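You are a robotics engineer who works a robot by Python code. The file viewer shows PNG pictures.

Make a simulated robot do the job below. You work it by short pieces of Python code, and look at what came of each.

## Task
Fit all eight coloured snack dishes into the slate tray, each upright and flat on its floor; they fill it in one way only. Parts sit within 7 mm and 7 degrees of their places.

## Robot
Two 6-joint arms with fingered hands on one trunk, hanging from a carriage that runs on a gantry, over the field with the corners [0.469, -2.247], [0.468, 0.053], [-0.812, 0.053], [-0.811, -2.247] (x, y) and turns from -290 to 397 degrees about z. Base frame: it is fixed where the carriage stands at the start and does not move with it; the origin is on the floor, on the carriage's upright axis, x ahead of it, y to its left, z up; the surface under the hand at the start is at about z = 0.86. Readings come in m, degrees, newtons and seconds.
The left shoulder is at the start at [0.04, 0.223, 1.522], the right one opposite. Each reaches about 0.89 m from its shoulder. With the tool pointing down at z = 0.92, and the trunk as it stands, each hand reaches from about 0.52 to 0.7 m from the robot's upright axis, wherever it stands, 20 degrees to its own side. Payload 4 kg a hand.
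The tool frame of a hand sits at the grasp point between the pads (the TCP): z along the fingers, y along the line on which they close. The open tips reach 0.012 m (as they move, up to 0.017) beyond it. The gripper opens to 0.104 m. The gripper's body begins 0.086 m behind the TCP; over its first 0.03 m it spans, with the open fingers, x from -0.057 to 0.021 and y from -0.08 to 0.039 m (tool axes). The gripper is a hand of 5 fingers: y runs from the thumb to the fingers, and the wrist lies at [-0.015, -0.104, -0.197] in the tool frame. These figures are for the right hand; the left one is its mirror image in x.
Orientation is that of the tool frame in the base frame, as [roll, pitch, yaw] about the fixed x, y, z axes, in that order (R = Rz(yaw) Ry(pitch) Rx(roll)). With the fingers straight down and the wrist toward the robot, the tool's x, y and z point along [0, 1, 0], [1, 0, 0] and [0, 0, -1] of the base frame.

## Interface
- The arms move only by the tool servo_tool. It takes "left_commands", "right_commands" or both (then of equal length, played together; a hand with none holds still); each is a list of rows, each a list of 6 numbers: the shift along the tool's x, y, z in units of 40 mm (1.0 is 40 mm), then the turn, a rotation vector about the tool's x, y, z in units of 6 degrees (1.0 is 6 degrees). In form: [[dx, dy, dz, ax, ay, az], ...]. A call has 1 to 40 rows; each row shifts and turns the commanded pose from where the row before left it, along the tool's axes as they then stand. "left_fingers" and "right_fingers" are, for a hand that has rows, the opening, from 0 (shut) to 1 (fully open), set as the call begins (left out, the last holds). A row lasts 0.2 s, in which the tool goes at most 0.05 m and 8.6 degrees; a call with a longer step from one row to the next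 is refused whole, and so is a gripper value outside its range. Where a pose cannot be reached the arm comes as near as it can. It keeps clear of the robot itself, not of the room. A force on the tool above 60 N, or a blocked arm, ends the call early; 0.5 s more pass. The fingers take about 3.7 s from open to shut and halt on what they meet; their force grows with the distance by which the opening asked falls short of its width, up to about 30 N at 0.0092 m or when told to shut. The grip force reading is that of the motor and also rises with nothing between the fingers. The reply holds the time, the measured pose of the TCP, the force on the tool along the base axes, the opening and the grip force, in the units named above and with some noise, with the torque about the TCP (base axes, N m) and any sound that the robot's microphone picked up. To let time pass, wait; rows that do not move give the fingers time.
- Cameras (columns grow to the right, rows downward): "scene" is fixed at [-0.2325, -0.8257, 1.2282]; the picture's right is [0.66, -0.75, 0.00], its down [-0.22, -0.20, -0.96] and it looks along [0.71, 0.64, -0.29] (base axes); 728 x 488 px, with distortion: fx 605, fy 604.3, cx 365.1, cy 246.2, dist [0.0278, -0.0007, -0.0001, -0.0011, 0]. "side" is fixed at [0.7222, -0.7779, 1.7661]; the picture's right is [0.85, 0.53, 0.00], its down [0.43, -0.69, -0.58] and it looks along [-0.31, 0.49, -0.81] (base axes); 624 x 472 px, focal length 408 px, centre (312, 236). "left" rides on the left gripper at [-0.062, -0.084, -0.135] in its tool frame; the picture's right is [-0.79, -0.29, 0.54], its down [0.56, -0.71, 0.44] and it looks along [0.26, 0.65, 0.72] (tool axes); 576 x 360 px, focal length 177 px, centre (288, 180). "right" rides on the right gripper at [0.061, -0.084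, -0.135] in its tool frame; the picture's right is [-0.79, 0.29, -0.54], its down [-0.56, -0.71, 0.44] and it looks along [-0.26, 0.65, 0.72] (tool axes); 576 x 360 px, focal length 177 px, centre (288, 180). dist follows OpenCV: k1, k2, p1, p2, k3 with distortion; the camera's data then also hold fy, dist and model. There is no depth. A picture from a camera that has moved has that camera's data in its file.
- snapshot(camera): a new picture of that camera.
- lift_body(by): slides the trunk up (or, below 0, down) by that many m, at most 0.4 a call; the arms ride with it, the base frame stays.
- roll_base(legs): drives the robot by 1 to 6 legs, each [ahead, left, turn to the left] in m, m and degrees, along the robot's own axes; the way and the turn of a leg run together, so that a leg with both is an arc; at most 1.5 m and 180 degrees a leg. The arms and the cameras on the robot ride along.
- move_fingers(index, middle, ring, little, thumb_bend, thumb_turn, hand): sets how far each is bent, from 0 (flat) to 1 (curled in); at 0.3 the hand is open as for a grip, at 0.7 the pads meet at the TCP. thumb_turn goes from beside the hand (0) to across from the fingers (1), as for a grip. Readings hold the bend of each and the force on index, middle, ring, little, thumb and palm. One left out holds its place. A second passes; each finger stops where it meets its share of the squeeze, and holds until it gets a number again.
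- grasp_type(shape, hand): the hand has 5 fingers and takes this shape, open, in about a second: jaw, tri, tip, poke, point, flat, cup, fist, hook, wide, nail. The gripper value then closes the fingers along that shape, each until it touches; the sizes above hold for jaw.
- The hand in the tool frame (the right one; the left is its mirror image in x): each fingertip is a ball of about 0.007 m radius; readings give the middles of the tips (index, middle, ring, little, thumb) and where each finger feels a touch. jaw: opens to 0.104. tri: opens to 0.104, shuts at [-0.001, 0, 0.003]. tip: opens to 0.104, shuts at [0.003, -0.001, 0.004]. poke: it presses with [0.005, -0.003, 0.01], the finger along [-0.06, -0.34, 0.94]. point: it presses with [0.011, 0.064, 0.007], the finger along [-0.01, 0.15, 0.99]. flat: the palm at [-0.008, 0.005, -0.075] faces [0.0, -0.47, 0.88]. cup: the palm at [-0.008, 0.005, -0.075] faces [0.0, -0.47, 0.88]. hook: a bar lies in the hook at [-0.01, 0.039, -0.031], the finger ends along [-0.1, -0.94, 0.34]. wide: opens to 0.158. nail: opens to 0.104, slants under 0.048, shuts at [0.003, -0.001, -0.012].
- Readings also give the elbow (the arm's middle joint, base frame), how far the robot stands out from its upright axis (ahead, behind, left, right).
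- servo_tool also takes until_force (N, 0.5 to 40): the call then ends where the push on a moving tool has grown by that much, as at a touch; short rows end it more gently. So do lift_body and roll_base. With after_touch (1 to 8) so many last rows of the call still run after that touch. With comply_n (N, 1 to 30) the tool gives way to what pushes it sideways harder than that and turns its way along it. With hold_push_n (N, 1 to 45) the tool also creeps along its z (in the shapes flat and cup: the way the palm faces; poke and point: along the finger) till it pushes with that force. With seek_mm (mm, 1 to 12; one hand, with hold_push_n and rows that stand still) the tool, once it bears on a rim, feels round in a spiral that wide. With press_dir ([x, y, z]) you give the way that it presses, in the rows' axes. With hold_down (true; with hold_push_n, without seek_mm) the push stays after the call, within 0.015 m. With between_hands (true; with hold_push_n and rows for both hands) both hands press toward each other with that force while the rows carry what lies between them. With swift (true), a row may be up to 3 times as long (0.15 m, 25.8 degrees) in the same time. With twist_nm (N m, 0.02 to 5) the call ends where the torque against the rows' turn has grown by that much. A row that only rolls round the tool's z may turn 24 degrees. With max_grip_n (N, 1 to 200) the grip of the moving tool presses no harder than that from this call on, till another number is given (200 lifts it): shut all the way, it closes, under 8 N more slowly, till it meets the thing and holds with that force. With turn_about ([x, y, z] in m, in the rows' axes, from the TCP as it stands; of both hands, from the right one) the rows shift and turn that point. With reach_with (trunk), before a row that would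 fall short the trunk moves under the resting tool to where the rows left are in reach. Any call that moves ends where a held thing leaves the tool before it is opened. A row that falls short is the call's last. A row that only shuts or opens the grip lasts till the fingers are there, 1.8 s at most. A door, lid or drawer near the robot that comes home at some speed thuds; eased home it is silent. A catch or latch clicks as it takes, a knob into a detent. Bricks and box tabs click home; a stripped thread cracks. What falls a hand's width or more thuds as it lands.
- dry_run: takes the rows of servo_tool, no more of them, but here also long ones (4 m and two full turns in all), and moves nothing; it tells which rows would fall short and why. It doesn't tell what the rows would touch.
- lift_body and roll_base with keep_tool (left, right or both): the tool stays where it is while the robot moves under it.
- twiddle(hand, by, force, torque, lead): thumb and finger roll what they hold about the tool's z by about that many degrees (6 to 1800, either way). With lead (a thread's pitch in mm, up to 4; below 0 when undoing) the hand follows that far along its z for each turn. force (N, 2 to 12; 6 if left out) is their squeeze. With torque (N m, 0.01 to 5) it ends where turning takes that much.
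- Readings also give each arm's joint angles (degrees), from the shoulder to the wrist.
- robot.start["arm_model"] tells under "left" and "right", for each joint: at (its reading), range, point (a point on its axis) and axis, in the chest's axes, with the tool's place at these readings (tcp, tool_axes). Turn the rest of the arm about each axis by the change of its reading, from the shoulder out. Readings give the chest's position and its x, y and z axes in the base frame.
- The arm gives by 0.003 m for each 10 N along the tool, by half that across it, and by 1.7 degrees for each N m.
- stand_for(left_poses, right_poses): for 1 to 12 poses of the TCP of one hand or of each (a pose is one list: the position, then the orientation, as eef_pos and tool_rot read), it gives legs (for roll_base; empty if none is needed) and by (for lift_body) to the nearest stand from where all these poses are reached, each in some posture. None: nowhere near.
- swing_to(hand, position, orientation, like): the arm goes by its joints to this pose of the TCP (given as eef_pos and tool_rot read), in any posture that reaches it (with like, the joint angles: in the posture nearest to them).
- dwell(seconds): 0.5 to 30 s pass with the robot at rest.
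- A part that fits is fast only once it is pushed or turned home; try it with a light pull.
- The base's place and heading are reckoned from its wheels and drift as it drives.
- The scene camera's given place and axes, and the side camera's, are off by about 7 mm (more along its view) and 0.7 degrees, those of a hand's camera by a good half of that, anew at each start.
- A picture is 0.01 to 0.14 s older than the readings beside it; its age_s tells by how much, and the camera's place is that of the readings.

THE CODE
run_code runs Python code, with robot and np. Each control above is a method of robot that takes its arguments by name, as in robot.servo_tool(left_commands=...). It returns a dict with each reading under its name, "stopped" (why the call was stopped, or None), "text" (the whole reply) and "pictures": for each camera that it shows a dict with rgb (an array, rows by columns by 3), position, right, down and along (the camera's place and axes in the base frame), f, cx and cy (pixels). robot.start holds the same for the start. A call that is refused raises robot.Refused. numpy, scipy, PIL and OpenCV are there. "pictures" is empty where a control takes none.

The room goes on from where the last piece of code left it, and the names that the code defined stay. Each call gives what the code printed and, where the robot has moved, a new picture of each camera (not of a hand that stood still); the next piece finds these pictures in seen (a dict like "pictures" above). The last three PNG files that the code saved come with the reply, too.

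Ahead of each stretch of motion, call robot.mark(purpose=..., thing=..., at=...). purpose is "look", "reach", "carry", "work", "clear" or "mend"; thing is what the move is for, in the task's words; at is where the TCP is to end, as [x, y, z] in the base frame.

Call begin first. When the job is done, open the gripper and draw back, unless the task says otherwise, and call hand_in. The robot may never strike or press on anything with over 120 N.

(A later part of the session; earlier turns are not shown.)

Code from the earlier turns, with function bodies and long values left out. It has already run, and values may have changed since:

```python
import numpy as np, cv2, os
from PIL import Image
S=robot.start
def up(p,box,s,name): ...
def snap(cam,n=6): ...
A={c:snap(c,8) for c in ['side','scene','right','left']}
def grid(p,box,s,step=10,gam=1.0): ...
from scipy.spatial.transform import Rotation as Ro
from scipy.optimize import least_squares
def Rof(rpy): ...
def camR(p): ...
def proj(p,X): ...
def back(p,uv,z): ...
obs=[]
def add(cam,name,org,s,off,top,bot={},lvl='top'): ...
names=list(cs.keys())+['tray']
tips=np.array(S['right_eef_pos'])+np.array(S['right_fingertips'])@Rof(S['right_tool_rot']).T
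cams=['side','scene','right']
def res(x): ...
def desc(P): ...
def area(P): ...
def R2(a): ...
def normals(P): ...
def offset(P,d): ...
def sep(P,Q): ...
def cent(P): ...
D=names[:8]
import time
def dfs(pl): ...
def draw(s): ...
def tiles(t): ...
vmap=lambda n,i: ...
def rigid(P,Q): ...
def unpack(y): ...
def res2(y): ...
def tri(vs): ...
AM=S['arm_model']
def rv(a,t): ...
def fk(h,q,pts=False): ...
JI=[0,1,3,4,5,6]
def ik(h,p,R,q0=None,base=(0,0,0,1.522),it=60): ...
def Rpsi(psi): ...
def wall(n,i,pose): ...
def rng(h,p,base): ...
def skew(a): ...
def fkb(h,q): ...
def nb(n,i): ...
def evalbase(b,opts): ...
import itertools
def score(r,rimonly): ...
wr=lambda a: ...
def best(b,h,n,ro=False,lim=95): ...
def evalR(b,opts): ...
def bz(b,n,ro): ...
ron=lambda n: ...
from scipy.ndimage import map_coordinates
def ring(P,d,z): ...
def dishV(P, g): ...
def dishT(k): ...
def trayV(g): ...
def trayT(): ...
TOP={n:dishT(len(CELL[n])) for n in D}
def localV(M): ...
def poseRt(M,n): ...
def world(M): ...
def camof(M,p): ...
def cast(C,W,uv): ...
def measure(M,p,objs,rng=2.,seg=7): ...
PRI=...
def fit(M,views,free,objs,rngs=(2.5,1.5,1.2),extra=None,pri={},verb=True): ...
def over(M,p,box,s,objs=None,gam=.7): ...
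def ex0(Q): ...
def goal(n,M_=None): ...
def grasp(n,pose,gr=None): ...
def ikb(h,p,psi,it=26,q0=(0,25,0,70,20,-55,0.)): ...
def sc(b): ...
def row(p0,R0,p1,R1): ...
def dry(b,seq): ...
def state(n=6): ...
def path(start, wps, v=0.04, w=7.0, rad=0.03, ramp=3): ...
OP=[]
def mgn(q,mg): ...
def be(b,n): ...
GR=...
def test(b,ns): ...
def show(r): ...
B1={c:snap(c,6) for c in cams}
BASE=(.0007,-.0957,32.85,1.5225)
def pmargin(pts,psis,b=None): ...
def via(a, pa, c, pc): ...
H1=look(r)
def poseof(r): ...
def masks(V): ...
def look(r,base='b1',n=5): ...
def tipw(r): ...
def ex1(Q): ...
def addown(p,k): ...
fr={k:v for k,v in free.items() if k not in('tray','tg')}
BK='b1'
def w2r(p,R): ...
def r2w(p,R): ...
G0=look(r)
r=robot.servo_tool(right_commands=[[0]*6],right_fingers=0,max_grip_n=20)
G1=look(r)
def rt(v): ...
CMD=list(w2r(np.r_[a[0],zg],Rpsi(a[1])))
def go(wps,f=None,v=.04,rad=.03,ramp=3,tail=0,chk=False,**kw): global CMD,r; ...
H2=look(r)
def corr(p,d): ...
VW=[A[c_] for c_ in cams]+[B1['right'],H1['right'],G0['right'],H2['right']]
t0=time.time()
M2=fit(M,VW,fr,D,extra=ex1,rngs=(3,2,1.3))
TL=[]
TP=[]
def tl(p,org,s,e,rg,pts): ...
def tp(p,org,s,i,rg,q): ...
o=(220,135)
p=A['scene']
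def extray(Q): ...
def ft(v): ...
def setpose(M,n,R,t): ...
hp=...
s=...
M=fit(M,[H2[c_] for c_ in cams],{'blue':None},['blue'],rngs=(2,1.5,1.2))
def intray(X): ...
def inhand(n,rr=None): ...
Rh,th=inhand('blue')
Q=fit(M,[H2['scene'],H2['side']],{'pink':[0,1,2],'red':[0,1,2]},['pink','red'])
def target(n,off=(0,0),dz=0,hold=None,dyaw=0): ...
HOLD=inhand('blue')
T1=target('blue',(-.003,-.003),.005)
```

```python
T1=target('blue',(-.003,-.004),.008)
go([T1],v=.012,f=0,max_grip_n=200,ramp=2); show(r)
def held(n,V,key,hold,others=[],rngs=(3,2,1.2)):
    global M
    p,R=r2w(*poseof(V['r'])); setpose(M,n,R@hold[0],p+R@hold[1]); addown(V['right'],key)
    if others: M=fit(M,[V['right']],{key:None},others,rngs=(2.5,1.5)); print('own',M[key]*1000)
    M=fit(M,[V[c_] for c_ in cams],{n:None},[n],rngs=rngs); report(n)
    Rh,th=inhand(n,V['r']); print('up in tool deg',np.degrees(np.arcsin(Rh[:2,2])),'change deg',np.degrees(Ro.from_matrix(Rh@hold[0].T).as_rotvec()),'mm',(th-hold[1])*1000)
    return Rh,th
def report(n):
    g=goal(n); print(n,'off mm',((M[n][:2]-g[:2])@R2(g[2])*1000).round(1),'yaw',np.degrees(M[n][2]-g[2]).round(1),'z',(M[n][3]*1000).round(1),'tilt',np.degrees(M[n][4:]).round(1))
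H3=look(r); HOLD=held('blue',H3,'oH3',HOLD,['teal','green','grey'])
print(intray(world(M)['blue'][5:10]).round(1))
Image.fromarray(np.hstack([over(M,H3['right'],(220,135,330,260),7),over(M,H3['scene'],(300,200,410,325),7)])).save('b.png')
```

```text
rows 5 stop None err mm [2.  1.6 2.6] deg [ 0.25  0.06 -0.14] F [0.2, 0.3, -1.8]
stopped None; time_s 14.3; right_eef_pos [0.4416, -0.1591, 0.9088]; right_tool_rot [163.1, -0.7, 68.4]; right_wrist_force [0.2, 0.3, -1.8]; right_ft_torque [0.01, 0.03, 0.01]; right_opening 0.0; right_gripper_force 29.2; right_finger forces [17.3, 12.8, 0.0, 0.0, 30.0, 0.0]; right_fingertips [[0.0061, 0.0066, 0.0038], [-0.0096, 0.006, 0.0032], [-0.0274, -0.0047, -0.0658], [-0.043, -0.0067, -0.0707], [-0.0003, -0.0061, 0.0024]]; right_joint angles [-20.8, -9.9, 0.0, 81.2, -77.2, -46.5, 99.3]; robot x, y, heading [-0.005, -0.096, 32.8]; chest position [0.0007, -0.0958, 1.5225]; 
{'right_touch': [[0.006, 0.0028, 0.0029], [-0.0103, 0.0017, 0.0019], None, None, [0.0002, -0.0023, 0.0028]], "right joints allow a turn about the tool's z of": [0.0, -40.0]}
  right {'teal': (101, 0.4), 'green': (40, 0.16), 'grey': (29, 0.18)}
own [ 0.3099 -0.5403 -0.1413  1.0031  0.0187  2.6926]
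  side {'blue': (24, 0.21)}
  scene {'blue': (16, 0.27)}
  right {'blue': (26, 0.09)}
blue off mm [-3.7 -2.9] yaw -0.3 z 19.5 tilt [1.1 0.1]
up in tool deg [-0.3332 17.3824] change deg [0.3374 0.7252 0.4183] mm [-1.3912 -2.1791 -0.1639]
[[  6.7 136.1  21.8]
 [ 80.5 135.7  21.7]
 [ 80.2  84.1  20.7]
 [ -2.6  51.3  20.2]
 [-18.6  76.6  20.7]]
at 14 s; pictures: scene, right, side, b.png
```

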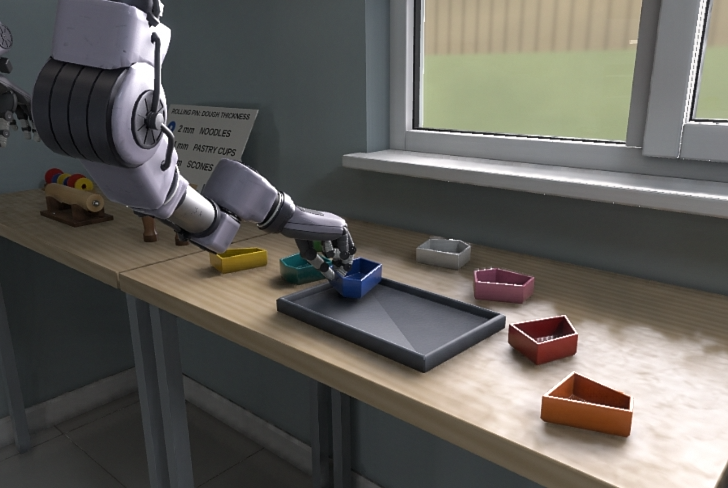

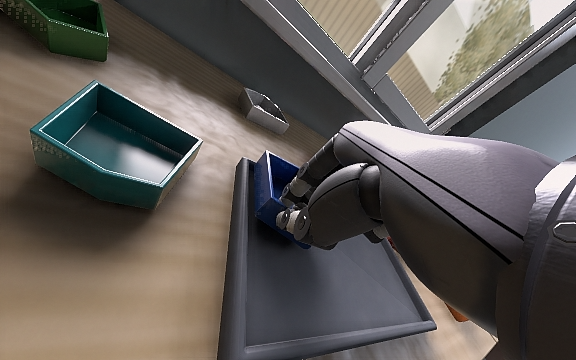

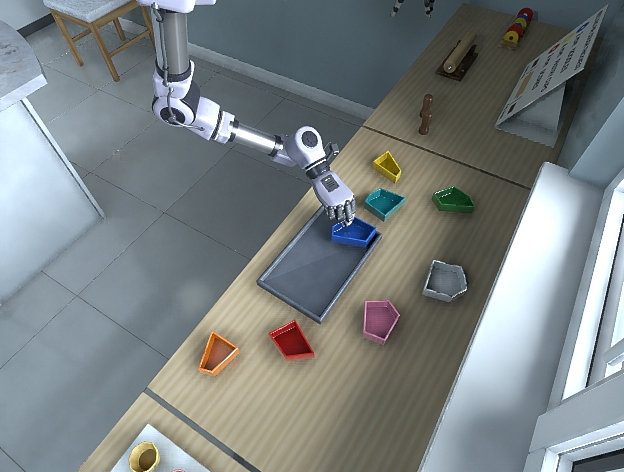

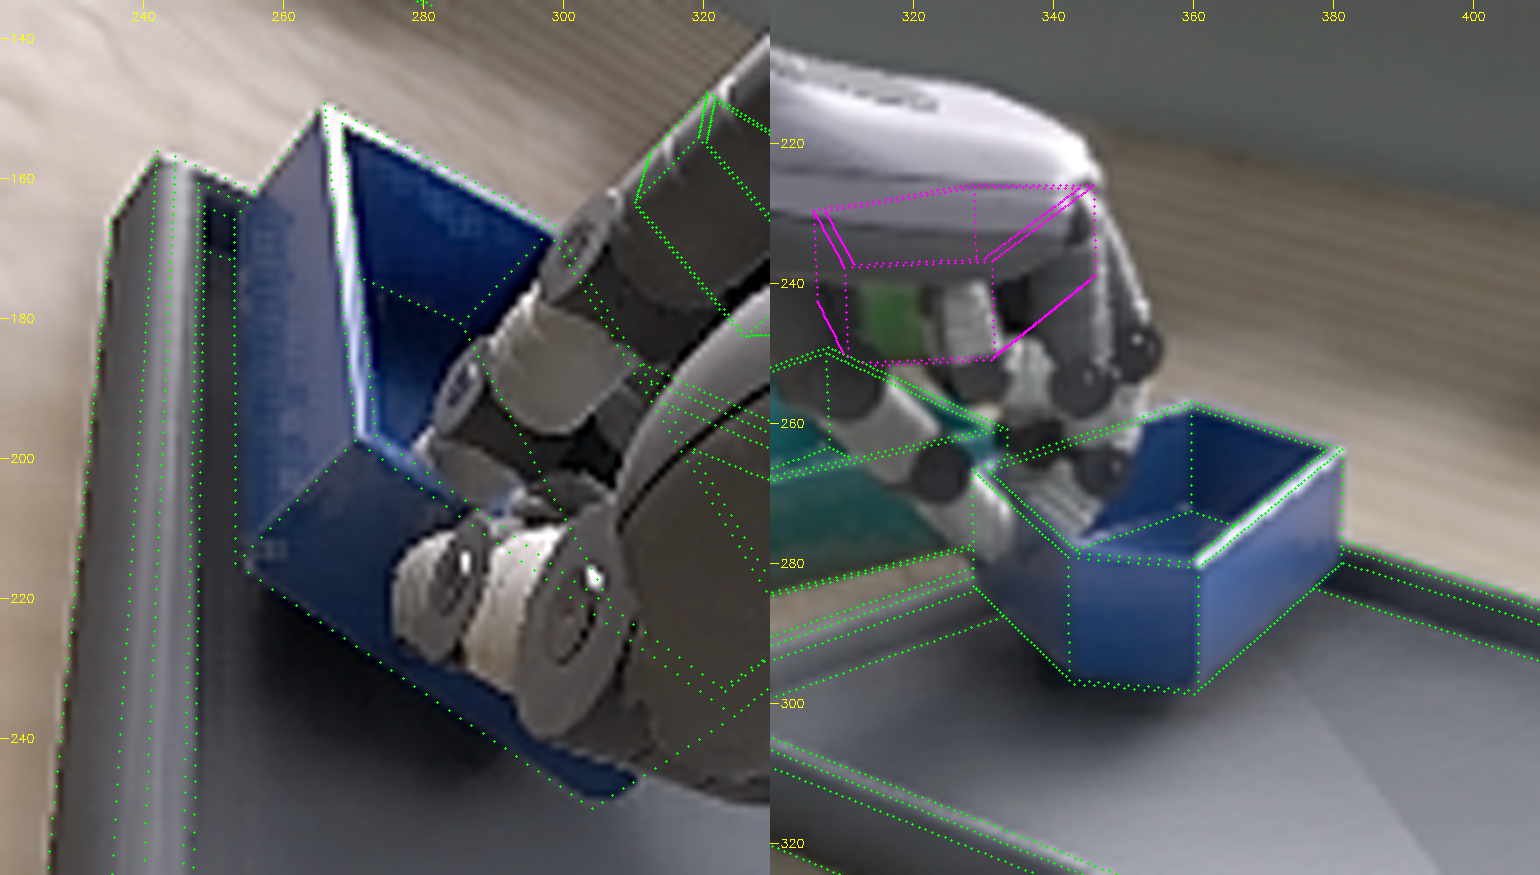

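```python
def sync():
    global CMD; CMD=list(poseof(r))
sync(); go([target('blue',(.0003,.0003),.003,HOLD),target('blue',(.0006,.0006),-.0008,HOLD)],v=.005,rad=.003,ramp=1,tail=2,until_force=6); show(r)
H4=look(r); HOLD=held('blue',H4,'oH4',HOLD,['teal','green','grey'])
print(intray(world(M)['blue'][5:10]).round(1))
Image.fromarray(np.hstack([over(M,H4['right'],(220,135,330,260),7,['blue','tray']),over(M,H4['scene'],(300,200,410,325),7,['blue','tray'])])).save('b.png')
```

```text
rows 6 stop None err mm [-0.7  1.5 -0.8] deg [-0.16  0.04 -0.23] F [-0.9, -1.7, -0.5]
stopped None; time_s 15.6; right_eef_pos [0.4452, -0.1539, 0.8968]; right_tool_rot [162.6, 0.5, 68.5]; right_wrist_force [-0.9, -1.7, -0.5]; right_ft_torque [0.04, 0.03, 0.0]; right_opening 0.0; right_gripper_force 29.8; right_finger forces [18.0, 12.8, 0.1, 0.0, 30.5, 0.1]; right_fingertips [[0.0061, 0.0066, 0.0038], [-0.0096, 0.006, 0.0032], [-0.0274, -0.0047, -0.0658], [-0.043, -0.0067, -0.0707], [-0.0003, -0.0061, 0.0024]]; right_joint angles [-18.7, -9.5, 0.0, 77.1, -79.2, -47.2, 101.6]; robot x, y, heading [-0.005, -0.096, 32.8]; chest position [0.0007, -0.0959, 1.5225]; 
{'left_mean force': [0.25, 0.02, -0.39], 'right_mean force': [0.14, -0.05, -1.37], 'right_touch': [[0.0063, 0.0022, 0.0033], [-0.0098, 0.001, 0.0015], None, None, [0.0002, -0.002, 0.0037]], "right joints allow a turn about the tool's z of": [10.0, -40.0]}
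  right {'teal': (111, 0.34), 'green': (32, 0.15), 'grey': (24, 0.15)}
own [0.7579 0.7983 0.1458 0.0511 1.8359 1.1767]
  side {'blue': (20, 0.33)}
  scene {'blue': (15, 0.26)}
  right {'blue': (22, 0.06)}
blue off mm [2.1 0.7] yaw -0.1 z 9.2 tilt [-0.3 -0.7]
up in tool deg [-0.4546 16.629 ] change deg [-0.7542  0.1601 -0.1083] mm [-0.4317  2.8663 -0.4751]
[[ 12.3 139.6  10.3]
 [ 86.  139.5  11.2]
 [ 86.   87.9  11.4]
 [  3.4  54.7  10.6]
 [-12.7  79.9  10.3]]
at 16 s; pictures: scene, right, side, b.png
```

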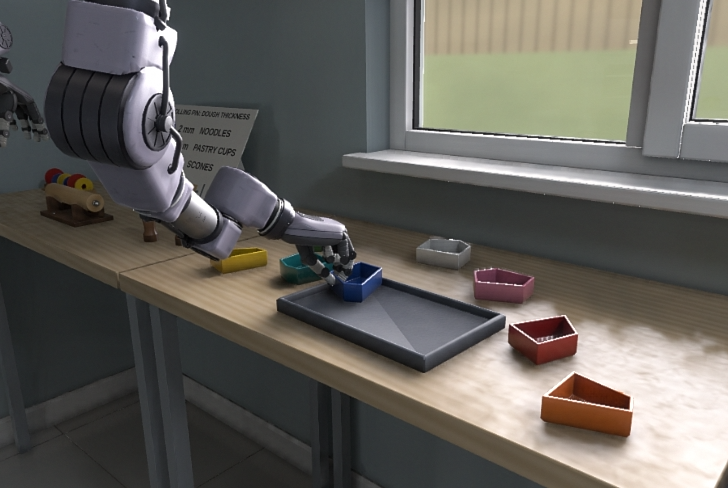

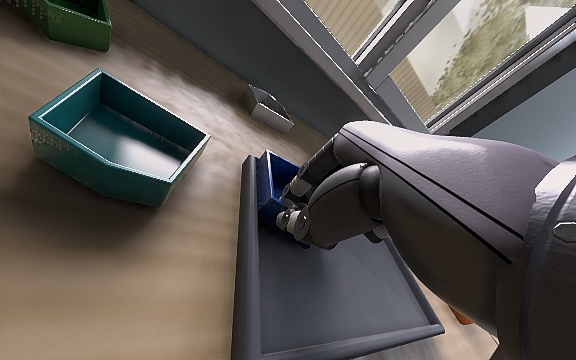

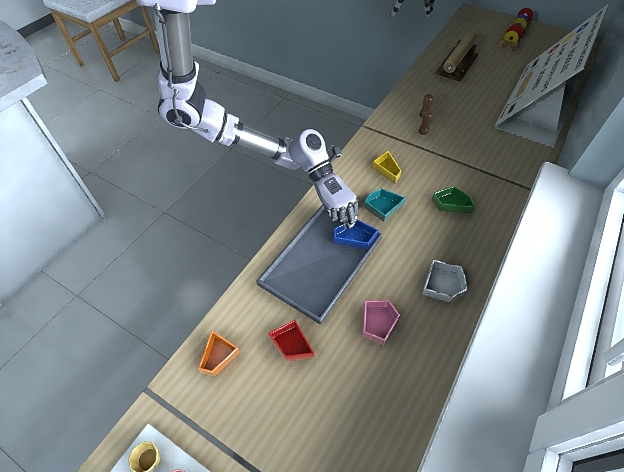

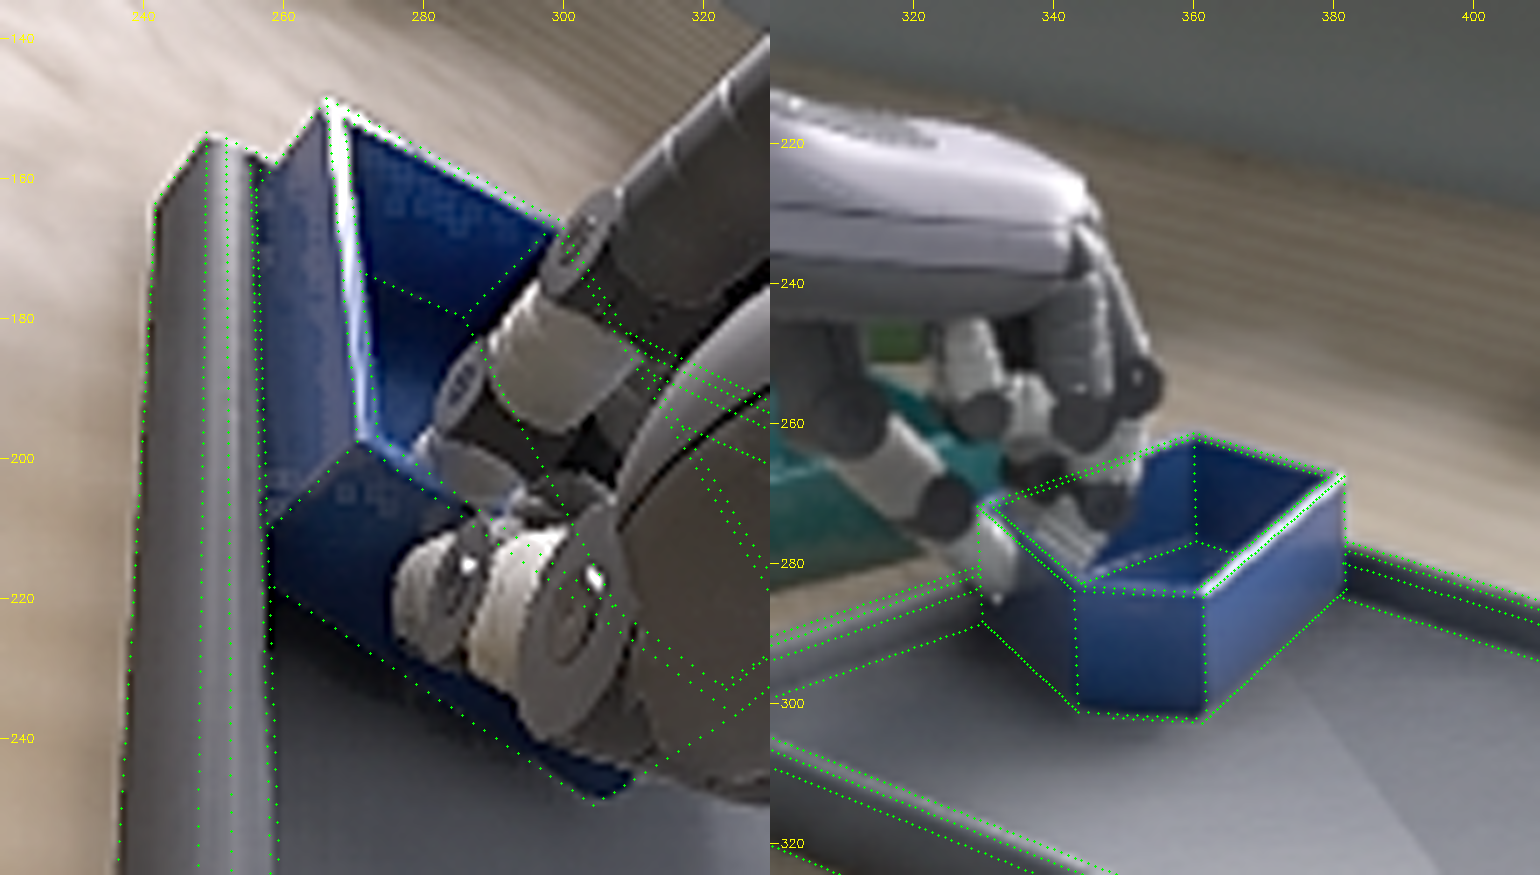

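```python
_p,_R=poseof(S); MOUNT=(_R.T@camR(S['pictures']['right']),_R.T@(S['pictures']['right']['position']-_p))
def tcpof(p):
    R=camR(p)@MOUNT[0].T; return p['position']-R@MOUNT[1],R
for V in (H1,G0,G1,H2,H3,H4):
    p,R=tcpof(V['right']); print((p-poseof(V['r'])[0])*1000,np.degrees(Ro.from_matrix(R@poseof(V['r'])[1].T).as_rotvec()))
def settle():
    global r
    for i in range(3): q=robot.snapshot(camera='right')['pictures']['right']
    p,R=tcpof(q); r=dict(r); r['right_eef_pos']=list(p.round(5)); r['right_tool_rot']=list(Ro.from_matrix(R).as_euler('xyz',degrees=True).round(3))
def look(_=None,n=5):
    time.sleep(1.); settle(); V={c_:snap(c_,n) for c_ in cams}; V['right']['base']=BK; V['r']=r; masks(V); return V
settle(); sync(); p,R=r2w(*CMD)
go([(p-[0,0,.0016],R)],v=.002,ramp=0,tail=2); show(r); settle(); print(r['right_eef_pos'],CMD[0])
```

```text
[-0.8647  1.5015  0.5855] [-0.0273  0.1705  0.0735]
[1.1593 1.6528 0.1051] [ 0.1041 -0.123   0.0583]
[1.1951 1.732  0.1352] [ 0.0954 -0.1384  0.0579]
[0.6921 1.1219 0.1989] [0.1044 0.2102 0.0582]
[-1.8081  0.386  -0.803 ] [-0.1384  0.0703  0.2922]
[1.0394 0.5761 0.5813] [0.0651 0.0066 0.1237]
rows 3 stop None err mm [-0.8 -0.6  0.7] deg [-0.06 -0.01 -0.12] F [-1.9, 0.4, 3.7]
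stopped None; time_s 16.3; right_eef_pos [0.4454, -0.1539, 0.8965]; right_tool_rot [162.6, 0.5, 68.5]; right_wrist_force [-1.9, 0.4, 3.7]; right_ft_torque [0.04, 0.03, -0.02]; right_opening 0.0; right_gripper_force 30.4; right_finger forces [18.1, 13.1, 0.1, 0.0, 31.6, 0.0]; right_fingertips [[0.0061, 0.0066, 0.0038], [-0.0096, 0.006, 0.0032], [-0.0274, -0.0047, -0.0658], [-0.043, -0.0067, -0.0707], [-0.0003, -0.0061, 0.0024]]; right_joint angles [-18.7, -9.5, 0.0, 77.0, -79.3, -47.1, 101.7]; robot x, y, heading [-0.005, -0.096, 32.8]; chest position [0.0007, -0.0958, 1.5226]; 
{'left_mean force': [-0.02, -0.02, 0.26], 'right_mean force': [-0.71, -0.05, 1.64], 'right_touch': [[0.0056, 0.0032, 0.0031], [-0.0099, 0.0027, 0.0025], None, None, [0.0002, -0.0019, 0.0028]], "right joints allow a turn about the tool's z of": [10.0, -40.0]}
[np.float64(0.44642), np.float64(-0.15327), np.float64(0.8971)] [ 0.4462 -0.1533  0.8958]
at 16 s; pictures: scene, side
```

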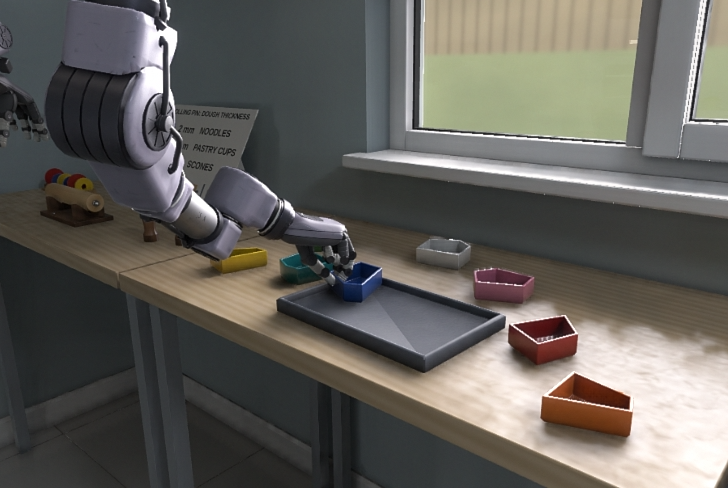

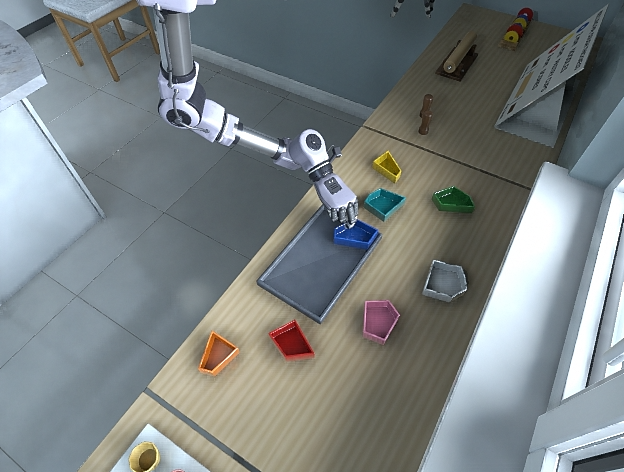

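```python
M['tg'][6]=.0089; print(MOUNT[1])
def Rpa(psi,al): return Rof([180-al,0,90+psi])
def ikb2(p,psi,al,it=26,q0=(0,25,0,70,20,-55,0.)):
    h='right'; N=len(p); lo,hi=np.array(AM[h]['range']).T.copy(); hi[5]=-1
    psi=(psi+180)%360-180
    q=np.tile(np.array(q0,float),(N,1)); p0=fkb(h,q[:1]); ps0=np.degrees(np.arctan2(p0[1][0,1,1],p0[1][0,0,1])); p0=p0[0]
    Rm=lambda a,l:Ro.from_euler('xyz',np.c_[180-l,0*a,90+a],degrees=True).as_matrix()
    wv=np.array([-.015,-.104,-.197]); w0=p0+Rm(np.array([ps0]),np.zeros(1))@wv; w1=p+Rm(psi,al)@wv
    for k in range(it):
        f=min(1,(k+1)/12); R=Rm(ps0+(psi-ps0)*f,al*f); pt=w0+(w1-w0)*f-R@wv
        pp,RR,P,Z=fkb(h,q); e=np.c_[pt-pp,.15*np.cross(RR,R,axis=1).sum(2)]
        if k==it-1: break
        J=np.concatenate([np.cross(Z,pp[:,None]-P),.3*Z],2)
        d=np.linalg.solve(J@J.transpose(0,2,1)+1e-4*np.eye(6),J@e[...,None])[...,0]
        d*=np.minimum(1,.5/np.abs(d).max(1))[:,None]; q[:,JI]+=np.degrees(d); q=np.clip(q,lo,hi)
    mg=np.minimum(q-lo,hi-q); mg[:,3]=np.minimum(mg[:,3],q[:,3]-20)
    mg=mg[:,JI].min(1); mg[(np.linalg.norm(e,axis=1)>1e-3)|((RR*R).sum((1,2))<2.9)]=-99
    return q,mgn(q,mg)
def pm(X,b=None):
    b=b or BASE; X=np.array(X,float); return ikb2((X[:,:3]-[b[0],b[1],b[3]])@Rof([0,0,b[2]]),X[:,3]-b[2],X[:,4])
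AL={0:-5,180:13}
def keyposes(n,gr):
    a=grasp(n,M[n+'0'],gr); c=grasp(n,goal(n),gr); l=AL[gr[1]]
    return np.array([[*a[0],.888,a[1],l],[*a[0],.95,a[1],l],[*(a[0]+c[0])/2,.95,(a[1]+c[1])/2,l],[*c[0],.95,c[1],l],[*c[0],.897,c[1],l]])
for o in OP:
    if o[0]=='blue': continue
    X=keyposes(o[0],o[1:3]); q,mg=pm(X)
    if mg.min()>-12: print(o[:4],X[[0,4],3].round(),mg.round(),*q[[1,3]][:,JI].round().astype(int))
```

```text
[ 0.0618 -0.0845 -0.1355]
('yellow', 2, 180, 'rim') [75. 87.] [ 3.  1. 33. 13. 30.] [ -3 -12  93  26 -56 -55] [ -49   65   83  151  -45 -127]
('teal', 0, 0, 'pink') [ 94. 104.] [11. 11. 36. 40. 48.] [  9  -2  86  26 -79 -62] [-26  53  96  85 -59 -82]
('teal', 1, 0, 'rim') [-13.  -3.] [ 3.  1. 22. 31. 25.] [  4 -12  80 -38 -64  56] [-35  39 100   4 -43  62]
('teal', 2, 0, 'rim') [-103.  -93.] [ 2.  0.  8. 18. 27.] [  17  -13   64  -32 -106  140] [-21  30  97   4 -97 131]
('teal', 2, 180, 'rim') [77. 87.] [26. 28. 31. 31. 34.] [ -9  15  99  53 -55 -54] [ -28   60   69  133  -58 -114]
('green', 3, 180, 'rim') [49. -3.] [12. 11. 13. 13. 14.] [ 16  -2  69  18 -37 -26] [-53  13 102 -67 -30 104]
('grey', 5, 180, 'rim') [ 7. -3.] [ 3. 19. 22. 12. 14.] [  5  15  69 -16 -31  40] [-46  -1 104 -65 -29  85]
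('pink', 2, 0, 'orange') [-2. 78.] [24. 35. 31. 40. 41.] [ -1  35  73  19 -47  34] [-24  40 104  60 -53 -46]
('pink', 3, 0, 'rim') [-82.  -3.] [19. 32. 40. 39. 34.] [ 11  28  61  -3 -83 108] [-24  26 102  -1 -54  52]
('pink', 4, 180, 'teal') [ 24. 104.] [-2. -1. 22. 46. 40.] [-25  41  84  28 -11  18] [ -17   51   77  110  -69 -105]
('red', 0, 0, 'rim') [61. 87.] [27. 16. 28. 24. 22.] [-41  68  81 121 -28 -77] [-19  11 113  36 -73 -53]
('red', 1, 0, 'blue') [-52. -25.] [37. 28. 37.  4.  6.] [-38  50  90  11 -55 109] [-19  -9 103 -37 -67  64]
('red', 3, 180, 'rim') [-29.  -3.] [25. 18. 23. -2.  3.] [-48  37  93 -38 -46 120] [-39 -15 101 -70 -29  76]
('orange', 0, 0, 'rim') [89. -3.] [29.  8.  0. 28. 25.] [ -58   71   68  153  -47 -134] [-17  15 101  -8 -60  46]
at 16 s; pictures: none, as the robot has not moved
```

```python
GR['pink']=(3,0)
def via(a,c):
    a,c=np.array(a,float),np.array(c,float); t=np.linspace(0,1,15)[1:-1,None]; Cn=[]
    for dx,dy,dp in itertools.product([0,-.03,.03,-.06,.06],[0,-.03,.03,-.06,.06],[0,-10,10,-20,20,-30,30]):
        m=(a+c)/2+[dx,dy,0,dp,0]
        if not min(a[3],c[3])-1<=m[3]<=max(a[3],c[3])+1: continue
        Cn.append((m,np.hypot(dx,dy)*40+abs(dp)*.04,np.where(t<.5,a*(1-2*t)+m*2*t,m*(2-2*t)+c*(2*t-1))))
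    q,mg=pm(np.vstack([k[2] for k in Cn])); mg=mg.reshape(len(Cn),-1)
    s=np.minimum(mg.min(1),16)-[k[1] for k in Cn]; i=np.argmax(s); print('via',Cn[i][0],mg[i].round()); return Cn[i][0]
W5=lambda x:(np.array(x[:3],float),Rpa(x[3],x[4]))
def now5():
    p,R=r2w(*poseof(r)); e=Ro.from_matrix(R).as_euler('xyz',degrees=True); return np.r_[p,wr(e[2]-90),wr(180-e[0])]
def path(start,wps,v=.04,w=7.,rad=.03,ramp=3):
    P=[np.array(start[0],float)]+[np.array(a[0],float) for a in wps]; Rs=[start[1]]+[a[1] for a in wps]; Rm=Rs[len(Rs)//2]
    X=np.array([np.r_[p,Ro.from_matrix(R@Rm.T).as_rotvec()*v/np.radians(w)] for p,R in zip(P,Rs)]); pts=[X[0]]
    for i in range(1,len(X)-1):
        rd=rad if np.isscalar(rad) else rad[i-1]
        a,b=X[i-1]-X[i],X[i+1]-X[i]; la,lb=np.linalg.norm(a),np.linalg.norm(b)
        A_,B_=X[i]+a/la*min(rd,la*.48),X[i]+b/lb*min(rd,lb*.48)
        pts+=[(1-t)**2*A_+2*t*(1-t)*X[i]+t*t*B_ for t in np.linspace(0,1,12)]
    pts=np.array(pts+[X[-1]]); d=np.diff(pts,axis=0); s=np.r_[0,np.cumsum(np.maximum(np.linalg.norm(d[:,:3],axis=1),np.linalg.norm(d[:,3:],axis=1)))]; N=1
    while True:
        k=np.arange(N); pr=np.minimum(1,np.minimum(k+1,N-k)/(ramp+1))
        if pr.sum()*v>=s[-1]: break
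        N+=1
    ss=np.cumsum(pr)/pr.sum()*s[-1]; Q=np.array([np.interp(ss,s,pts[:,j]) for j in range(6)]).T; rows=[];p,R=P[0],Rs[0]
    for q in Q:
        R1=Ro.from_rotvec(q[3:]/v*np.radians(w)).as_matrix()@Rm; rows.append([float(z) for z in row(p,R,q[:3],R1)]); p,R=q[:3],R1
    return rows
def go(wps,f=None,v=.04,rad=.03,ramp=3,tail=0,head=0,chk=False,**kw):
    global r
    settle(); rows=[[0]*6]*head+path(poseof(r),[w2r(*w) for w in wps],v=v,rad=rad,ramp=ramp)+[[0]*6]*tail
    if chk:
        t=robot.dry_run(right_commands=rows)['text']; assert t.startswith('every row'),t
    if f is not None: kw['right_fingers']=f
    r=robot.servo_tool(right_commands=rows,**kw); settle(); p,R=r2w(*poseof(r))
    print('rows',len(rows),'stop',r['stopped'],'err mm',((p-wps[-1][0])*1000).round(1),'deg',np.degrees(Ro.from_matrix(R@wps[-1][1].T).as_rotvec()).round(2),'F',r['right_wrist_force'],r.get('right_mean force'))
def release(n,f=.11):
    global r
    p,R=r2w(*poseof(r)); robot.mark(purpose='clear',thing=n+' snack dish',at=[float(z) for z in p+[0,0,.03]])
    r=robot.servo_tool(right_commands=[[0]*6],right_fingers=f); print('open',r['right_opening'],r['right_finger forces'],r['right_wrist_force'])
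    go([(p+[0,0,.03],R)],v=.02,ramp=1)
def reach(n,f=.2):
    a=grasp(n,M[n]); ztop=M['zt'][0]+M['dg'][0]; robot.mark(purpose='reach',thing=n+' snack dish',at=[*map(float,a[0]),float(ztop-.005)])
    s=now5(); e=np.r_[a[0],ztop+.028,a[1],AL[GR[n][1]]]; m=via(s+[0,0,.01,0,0],e+[0,0,.01,0,0]); m[2]=.95
    go([W5(m),W5(e)],f=f,rad=.15,chk=True)
PLACED=['blue']
release('blue'); reach('red')
H5=look(); addown(H5['right'],'oH5')
M['blue'][3:]=[M['tg'][6],0,0]
M=fit(M,[H5[c_] for c_ in cams],{'blue':[0,1,2]},['blue']); report('blue')
Image.fromarray(over(M,H5['right'],(0,0,450,360),3)).save('b.png')
```

```text
open 0.0104 [0.1, 0.1, 0.0, 0.0, 0.0, 0.0] [0.6, -0.4, 0.7]
rows 3 stop None err mm [-0.4 -0.1 -3.5] deg [-0.09  0.    0.03] F [-0.2, -0.7, -0.5] None
via [ 0.5077 -0.3168  0.932  49.6911  6.2135] [ 7. 14. 15. 11.  9.  8.  9.  9.  9.  9. 11. 14. 17.]
rows 17 stop None err mm [-1.4  1.8 -1.1] deg [ 0.22 -0.04  0.24] F [-0.1, -0.1, 0.6] None
  side {'blue': (27, 0.31)}
  scene {'blue': (24, 0.48)}
  right {'blue': (27, 0.54)}
blue off mm [2.  3.3] yaw 1.8 z 8.9 tilt [0. 0.]
at 23 s; pictures: scene, right, side, b.png
```

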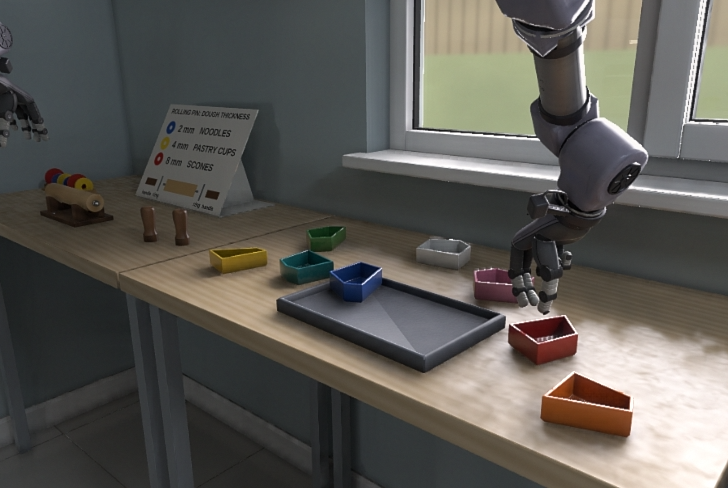

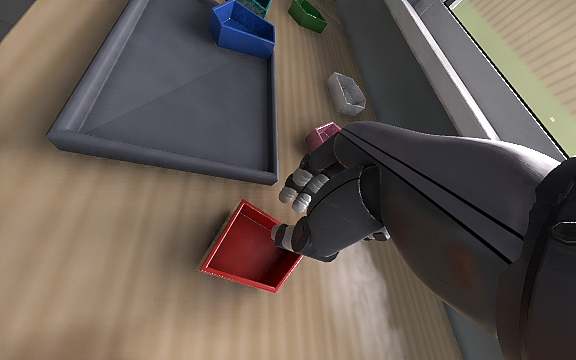

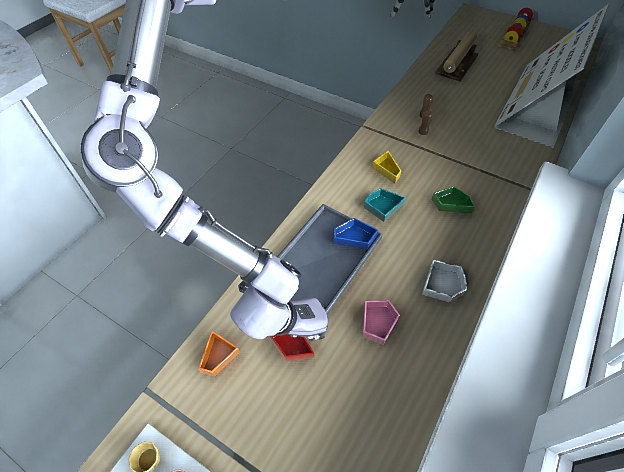

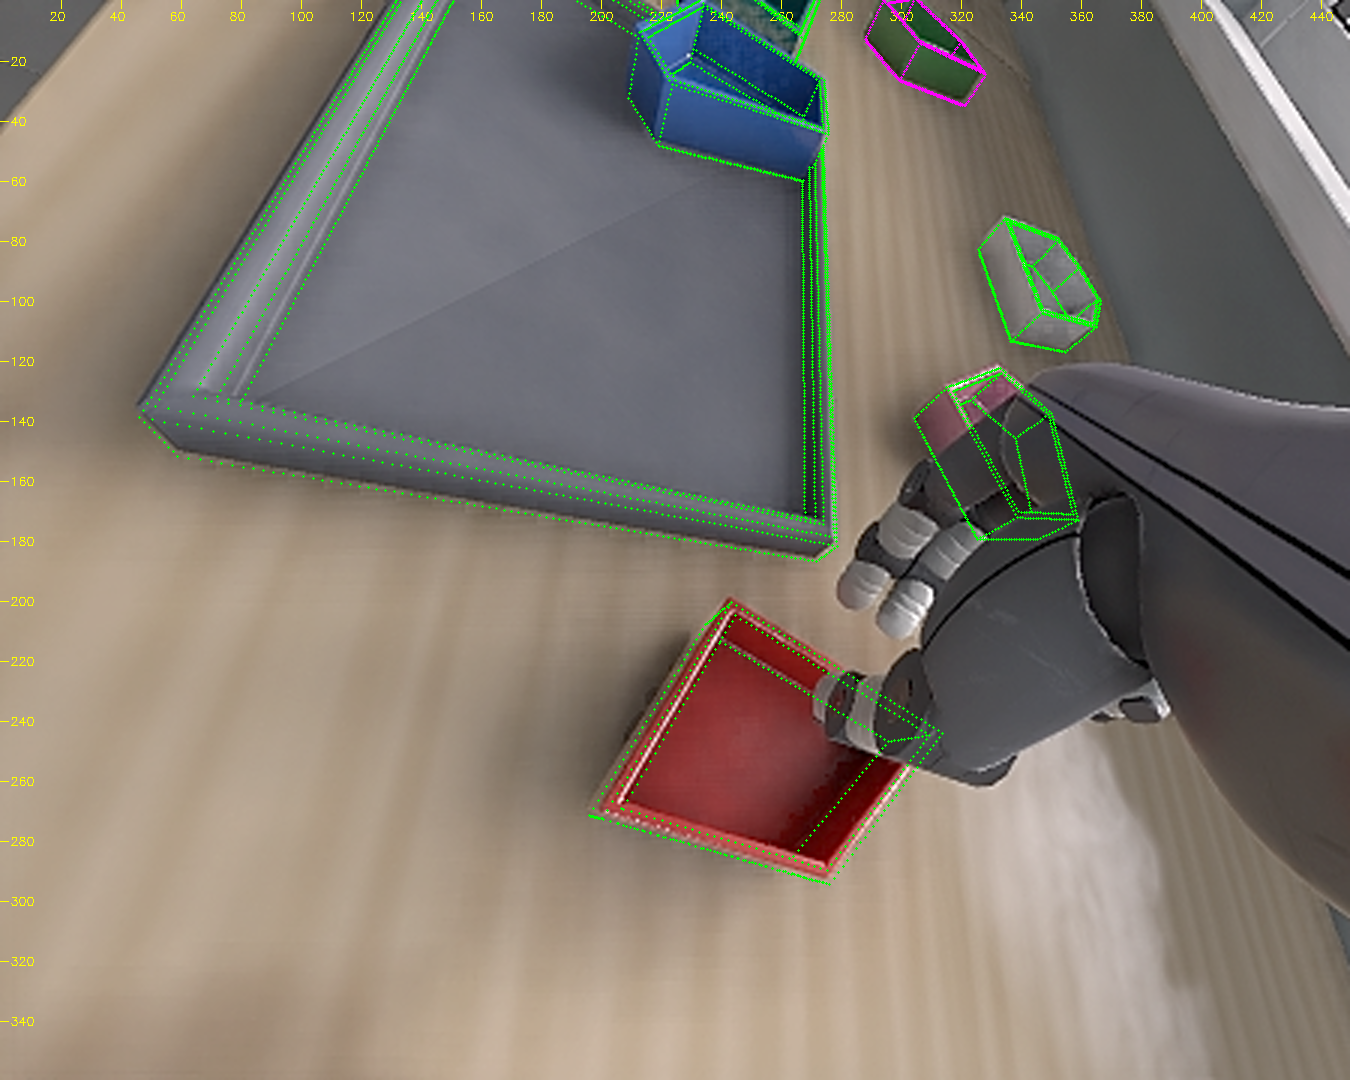

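```python
measure0=measure
def meas_tray(M,p,rng):
    C=camof(M,p); W=world(M); V=W['tray']; Hh,Ww=p['rgb'].shape[:2]; im=p['rgb'].astype(float); out=[]
    for a,b,w in TOP['tray'][1]:
        if a>=12: continue
        fs=np.linspace(.04,.96,24) if abs(a-b)!=4 else np.array([.5]); X=V[a]+fs[:,None]*(V[b]-V[a]); z=(X-C['position'])@C['along']
        k=z>.03
        if not k.any(): continue
        X,fs,z=X[k],fs[k],z[k]; U=proj(C,X); T_=proj(C,X+.01*(V[b]-V[a]))-U; L=np.minimum(np.linalg.norm(T_,axis=1)*(4 if len(k)>1 else 50),10); T_/=np.linalg.norm(T_,axis=1)[:,None]; N=np.c_[-T_[:,1],T_[:,0]]
        i1,d1=cast(C,W,U+.04*N); i2,d2=cast(C,W,U-.04*N); i3=cast(C,W,U+4*N)[0]; i4=cast(C,W,U-4*N)[0]
        for j in range(len(fs)):
            u=U[j]
            if not(6<u[0]<Ww-6 and 6<u[1]<Hh-6) or ('mask' in p and p['mask'][int(u[1]),int(u[0])]): continue
            if i1[j]==-1 and i3[j]==-1 and i2[j]//100==8: nn=N[j]
            elif i2[j]==-1 and i4[j]==-1 and i1[j]//100==8: nn=-N[j]
            else: continue
            sp=np.arange(-rng-3,rng+3.01,.25); pts=u+sp[:,None,None]*nn+np.linspace(-L[j]/2,L[j]/2,7)[None,:,None]*T_[j]-.5
            pr=np.stack([map_coordinates(im[...,c],[pts[...,1],pts[...,0]],order=1,mode='nearest').mean(1) for c in range(3)],1); Y=pr@[.3,.59,.11]
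            g=Y[4:]-Y[:-4]; s=sp[2:-2]; i=np.argmax(np.where(np.abs(s)<=rng,g,-99)); bg=Y[-4:].mean()
            if g[i]<18 or abs(s[i])>=rng or Y.max()>bg+.22*(bg-Y.min()) or pr[min(i+10,len(Y)-1),0]<pr[min(i+10,len(Y)-1),2]+3: continue
            wt=np.maximum(g[i-4:i+5]-.5*g[i],0); mu=(wt*s[i-4:i+5]).sum()/wt.sum(); out.append(('tray',a,b,fs[j],u+mu*nn,nn,1/.4,mu))
    return out
def measure(M,p,objs,rng=2.,seg=7):
    return measure0(M,p,[o for o in objs if o!='tray'],rng,seg)+(meas_tray(M,p,max(rng,1.5)) if 'tray' in objs else [])
OWN=(np.zeros(6),np.r_[[.0006]*3,[.002]*3])
for k in list(PRI):
    if k[0]=='o' and k!='orange': PRI[k]=OWN
def tipc(V,i): p,R=tcpof(V['right']); return p+R@np.array(V['r']['right_fingertips'][i])
anch2=[(H1['right'],tipc(H1,0),(285.8,195)),(H1['right'],tipc(H1,1),(299.8,203.8)),(A['right'],tips[0],(292.5,167)),(A['right'],tips[1],(307.3,177)),(H5['right'],tipc(H5,0),(857/3,590/3)),(H5['right'],tipc(H5,1),(898/3,617/3))]
for p in VW: p['alias']={n:n+'0' for n in D}
H2['right']['skip']=['blue']
for V in(H3,H5):
    for c_ in cams: V[c_]['alias']={n:n+'0' for n in D if n!='blue'}
H3['right']['skip']=['blue']
for c_ in('scene','side'): H5[c_]['skip']=[n for n in names if n!='blue']
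VW=VW+[H3['right']]+[H5[c_] for c_ in cams]
FR={**{n+'0':[0,1,2] for n in D},'blue':[0,1,2,3],'tray':[0,1,2],**{k:None for k in['til','dg','tg','zt','c_side','c_scene','c_right','b1','oA','oB','oH1','oG0','oH2','oH3','oH5']}}
PRI['tg']=(np.array([.19,.3,.0185,.021,.01,.0025,.009]),np.array([.003,.003,.002,.002,.002,.001,.002]))
ex2=lambda Q:np.r_[ex1(Q),extray(Q)*.7]
t0=time.time();M2=fit(M,VW,FR,names,extra=ex2,rngs=(3,2,1.3));print(time.time()-t0)
for k in FR: print(k,M2[k]*1000,fit.sd[k]*1000)
print(ex1(M2))
```

```text
side {'yellow': (21, 0.07), 'teal': (24, 0.11), 'green': (25, 0.13), 'grey': (26, 0.19), 'pink': (17, 0.13), 'red': (21, 0.3), 'orange': (36, 0.11), 'blue': (18, 0.08), 'tray': (59, 0.09)}
  scene {'yellow': (33, 0.12), 'teal': (29, 0.2), 'green': (16, 0.14), 'grey': (24, 0.13), 'pink': (39, 0.11), 'red': (49, 0.07), 'orange': (64, 0.04), 'blue': (36, 0.19), 'tray': (76, 0.05)}
  right {'yellow': (5, 0.28), 'teal': (52, 0.1), 'green': (17, 0.14), 'grey': (20, 0.05), 'pink': (24, 0.08), 'red': (11, 0.14), 'orange': (13, 0.19), 'blue': (3, 0.08), 'tray': (58, 0.16)}
  right {'yellow': (50, 0.05), 'teal': (47, 0.12), 'green': (17, 0.2), 'grey': (14, 0.08), 'blue': (26, 0.08), 'tray': (35, 0.14)}
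  right {'pink': (83, 0.27), 'blue': (16, 0.19)}
  right {'pink': (105, 0.2), 'blue': (16, 0.07)}
  right {'teal': (90, 0.25), 'green': (22, 0.11), 'grey': (35, 0.08), 'tray': (50, 0.09)}
  right {'teal': (94, 0.22), 'green': (37, 0.1), 'grey': (29, 0.13), 'tray': (40, 0.1)}
  side {'blue': (29, 0.24)}
  scene {'blue': (28, 0.12)}
  right {'teal': (1, 0.44), 'green': (11, 0.06), 'grey': (27, 0.07), 'pink': (5, 0.23), 'red': (35, 0.15), 'blue': (37, 0.17), 'tray': (52, 0.07)}
44.14969515800476
yellow0 [ 441.1081  104.0081 -269.6933    0.        0.        0.    ] [1.5727 1.8319 6.8114]
teal0 [ 495.9339  -35.3563 -233.5981    0.        0.        0.    ] [1.036  1.8956 3.1251]
green0 [656.1097  78.3167 855.2123   0.       0.       0.    ] [1.347  1.4934 8.1468]
grey0 [ 731.7455 -178.7169  129.6914    0.        0.        0.    ] [1.176  1.1624 7.5725]
pink0 [  639.2809  -358.3042 -1437.6227     0.         0.         0.    ] [0.8926 1.0454 3.7481]
red0 [ 496.7743 -502.2668 -510.6746    0.        0.        0.    ] [0.7817 1.7261 6.3913]
orange0 [ 370.941  -611.9824 1543.0525    0.        0.        0.    ] [0.9837 0.8736 5.6961]
blue0 [ 729.584  -490.6757  155.0997    0.        0.        0.    ] [0.9579 1.8674 6.3307]
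blue [ 481.7859 -172.3191  -49.6241    9.7796    0.        0.    ] [0.9955 1.6257 8.3214 0.2993]
tray [ 436.3037 -275.223   -46.9774    0.        0.        0.    ] [0.693  0.5955 2.247 ]
til [ 169.6819  279.8327    8.6001    9.2318  -44.7193    7.9789   86.2025  -68.1092  -22.8233   69.9271    0.8628 -107.2345    9.0016  -67.6134  -15.3322
  -15.5689   11.4783   20.1533    0.4605   52.2282  -15.5759   79.0538    1.1409] [2.0577 4.0395 0.3159 0.4664 0.8707 0.3719 1.3367 0.9297 0.546  0.9895 0.3252 1.3632 0.2952 1.1228 0.6356 0.6128 0.4277 0.3448 0.3097 0.9335 0.4313 1.143
 0.496 ]
dg [31.0652  3.3112  3.5147  1.7381] [0.1789 0.0423 0.544  0.2965]
tg [188.3182 299.934   19.3099  20.8941  10.0172   2.2623   9.4959] [0.385  0.4769 0.3301 0.5138 0.2515 0.9525 0.5564]
zt [860.9255] [0.4918]
c_side [ 0.2478 -5.1681  9.96    2.9892 -1.626   9.5545  1.4821] [2.2963 1.7688 4.2061 1.7013 2.3478 2.0998 4.346 ]
c_scene [ 3.4214 -6.7396  6.8992  9.5322 -2.0159 11.0736  1.1249] [1.6661 0.6568 2.8366 0.7034 2.1896 0.7876 2.8846]
c_right [-0.2635  2.1793  6.4021 -2.3437 -1.5117 -0.5985  0.4603] [0.3539 0.3528 0.6666 1.3085 1.3511 1.2933 1.6723]
b1 [ 0.5927 -1.5019  0.3098] [0.7235 0.7101 1.9524]
oA [-0.3801  0.1093 -0.0629 -0.0587 -0.6262  0.298 ] [0.4627 0.5256 0.4575 1.3566 1.3258 1.499 ]
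oB [-0.6453  0.4623 -0.1723  0.0875 -3.0475 -0.7939] [0.4633 0.4473 0.403  1.2191 1.2661 1.1289]
oH1 [-0.3219 -0.0271  0.02    0.17   -0.8274 -0.1255] [0.4066 0.436  0.4175 1.7412 1.7211 1.7159]
oG0 [ 0.0772  0.4293 -0.0575 -0.4803 -0.0677 -0.3376] [0.3822 0.4193 0.4148 1.7041 1.6988 1.7088]
oH2 [-0.6461  0.0913  0.341   0.2334  0.8181 -0.2181] [0.3816 0.4104 0.3184 1.1234 1.1981 1.1102]
oH3 [-0.0062 -0.73    0.1552  0.7801 -0.6457  1.5344] [0.4037 0.3716 0.3636 1.1209 1.1754 1.059 ]
oH5 [ 0.4067  0.4306 -0.1788 -2.4723  0.9146 -0.51  ] [0.4371 0.4577 0.4105 1.2323 1.3289 1.257 ]
[ 0.0158 -0.3197 -0.3183  0.6014  0.1985  0.5661 -0.264   0.2549 -0.2893  1.0175  0.7071 -0.3774  0.2063 -0.211   0.7227 -0.6529  0.4754 -0.029   1.812
 -0.4435  0.2969  0.4411  0.1529  0.2256 -0.3137 -0.779 ]
at 23 s; pictures: none, as the robot has not moved
```

```python
M=M2
for n in D:
    if n not in PLACED: M[n]=M[n+'0'].copy()
report('blue'); print(intray(world(M)['blue'][5:10]).round(1))
def pick(n,depth=.0045):
    global r,HOLD
    a=grasp(n,M[n]); ztop=M['zt'][0]+M['dg'][0]; R=Rpa(a[1],AL[GR[n][1]])
    p=np.r_[a[0],ztop-depth-.003]-R@np.array([-.001,-.0005,.003])
    go([(p+[0,0,.018],R),(p,R)],f=.15,v=.02,ramp=2)
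    r=robot.servo_tool(right_commands=[[0]*6],right_fingers=0,max_grip_n=200); settle()
    print('grip',r['right_gripper_force'],r['right_finger forces'],r.get('right_touch'),r.get('right_mean force'),'err',(r2w(*poseof(r))[0]-p)*1000)
    HOLD=inhand(n)
    assert r['right_finger forces'][4]>10
def carry(n,dz,off=(0,0),lift=.06):
    T=target(n,off,dz,HOLD); robot.mark(purpose='carry',thing=n+' snack dish',at=[float(z) for z in target(n,(0,0),0,HOLD)[0]])
    s=now5(); e=Ro.from_matrix(T[1]).as_euler('xyz',degrees=True); z=s[2]+lift; s[2]=z
    m=via(s,np.r_[T[0][:2],z,wr(e[2]-90),wr(180-e[0])])
    go([W5(s),W5(m),(np.r_[T[0][:2],z],T[1]),T],v=.035,rad=[.02,.15,.02],chk=True)
def pics(V,n,s=7):
    out=[]
    for c_,h,k in(('right',75,5),('scene',50,7.5)):
        u=proj(camof(M,V[c_]),world(M)[n].mean(0))[0].astype(int); Hh,Ww=V[c_]['rgb'].shape[:2]; u=np.clip(u,h,[Ww-h,Hh-h])
        out.append(over(M,V[c_],(u[0]-h,u[1]-h,u[0]+h,u[1]+h),k,list({n,'tray',*PLACED})))
    Image.fromarray(np.hstack(out)).save('b.png')
pick('red'); carry('red',.042,lift=.068)
H6=look(); HOLD=held('red',H6,'oH6',HOLD,['teal','green','yellow','tray','blue'],rngs=(5,3,2,1.2)); pics(H6,'red'); show(r)
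```

```text
blue off mm [2.6 0.9] yaw -0.2 z 9.8 tilt [0. 0.]
[[ 12.7 139.8  11.5]
 [ 86.4 139.6  11.5]
 [ 86.3  87.8  11.5]
 [  3.4  54.7  11.5]
 [-11.8  80.2  11.5]]
rows 4 stop None err mm [-0.3 -0.1 -1.2] deg [-0.08  0.46 -0.32] F [-0.7, 0.2, 0.2] None
grip 30.1 [14.1, 13.8, 0.0, 0.0, 27.6, 0.1] [[0.0065, 0.0032, 0.0028], [-0.0082, -0.0004, 0.0037], None, None, [0.0001, -0.0022, 0.0016]] [0.2, 0.26, -0.01] err [-0.2888 -0.0852 -1.4457]
via [ 0.4526 -0.3073  0.954  83.6847 -5.264 ] [13. 13. 15. 18. 22. 27. 33. 35. 33. 32. 31. 30. 30.]
rows 16 stop None err mm [ 2.2 -1.2  0.6] deg [-0.08 -0.41  0.09] F [0.6, -0.6, -1.8] None
  right {'yellow': (18, 0.08), 'tray': (9, 0.35), 'blue': (42, 0.21)}
own [-1.0783 -0.0998  0.3675  0.4172 -0.7038  1.116 ]
  side {'red': (19, 0.2)}
  scene {'red': (12, 0.21)}
  right {'red': (24, 0.31)}
red off mm [-2.4 -2.3] yaw -3.0 z 54.2 tilt [0.  5.4]
up in tool deg [-5.4538 -5.0567] change deg [0.3215 6.0127 2.5266] mm [ 4.8602 -1.3778 -1.9947]
stopped None; time_s 29.0; right_eef_pos [np.float64(0.39837), np.float64(-0.13504), np.float64(0.93806)]; right_tool_rot [np.float64(-174.678), np.float64(0.106), np.float64(177.043)]; right_wrist_force [0.6, -0.6, -1.8]; right_ft_torque [0.04, 0.01, 0.0]; right_opening 0.0004; right_gripper_force 30.0; right_finger forces [14.1, 14.3, 0.0, 0.1, 28.3, 0.0]; right_fingertips [[0.0056, 0.0059, 0.0033], [-0.0097, 0.0038, 0.0023], [-0.0265, -0.0046, -0.0663], [-0.0436, -0.0074, -0.0698], [0.0002, -0.0062, 0.0026]]; right_joint angles [-18.7, 10.7, 0.0, 110.4, 35.4, -71.6, -54.2]; robot x, y, heading [-0.005, -0.096, 32.8]; chest position [0.0007, -0.0958, 1.5225]; 
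{'right_touch': [[0.0057, 0.0023, 0.0028], [-0.0089, 0.0004, 0.0026], None, None, [-0.0012, -0.0028, 0.0011]], "right joints allow a turn about the tool's z of": [60.0, -70.0]}
at 29 s; pictures: scene, right, side, b.png
```

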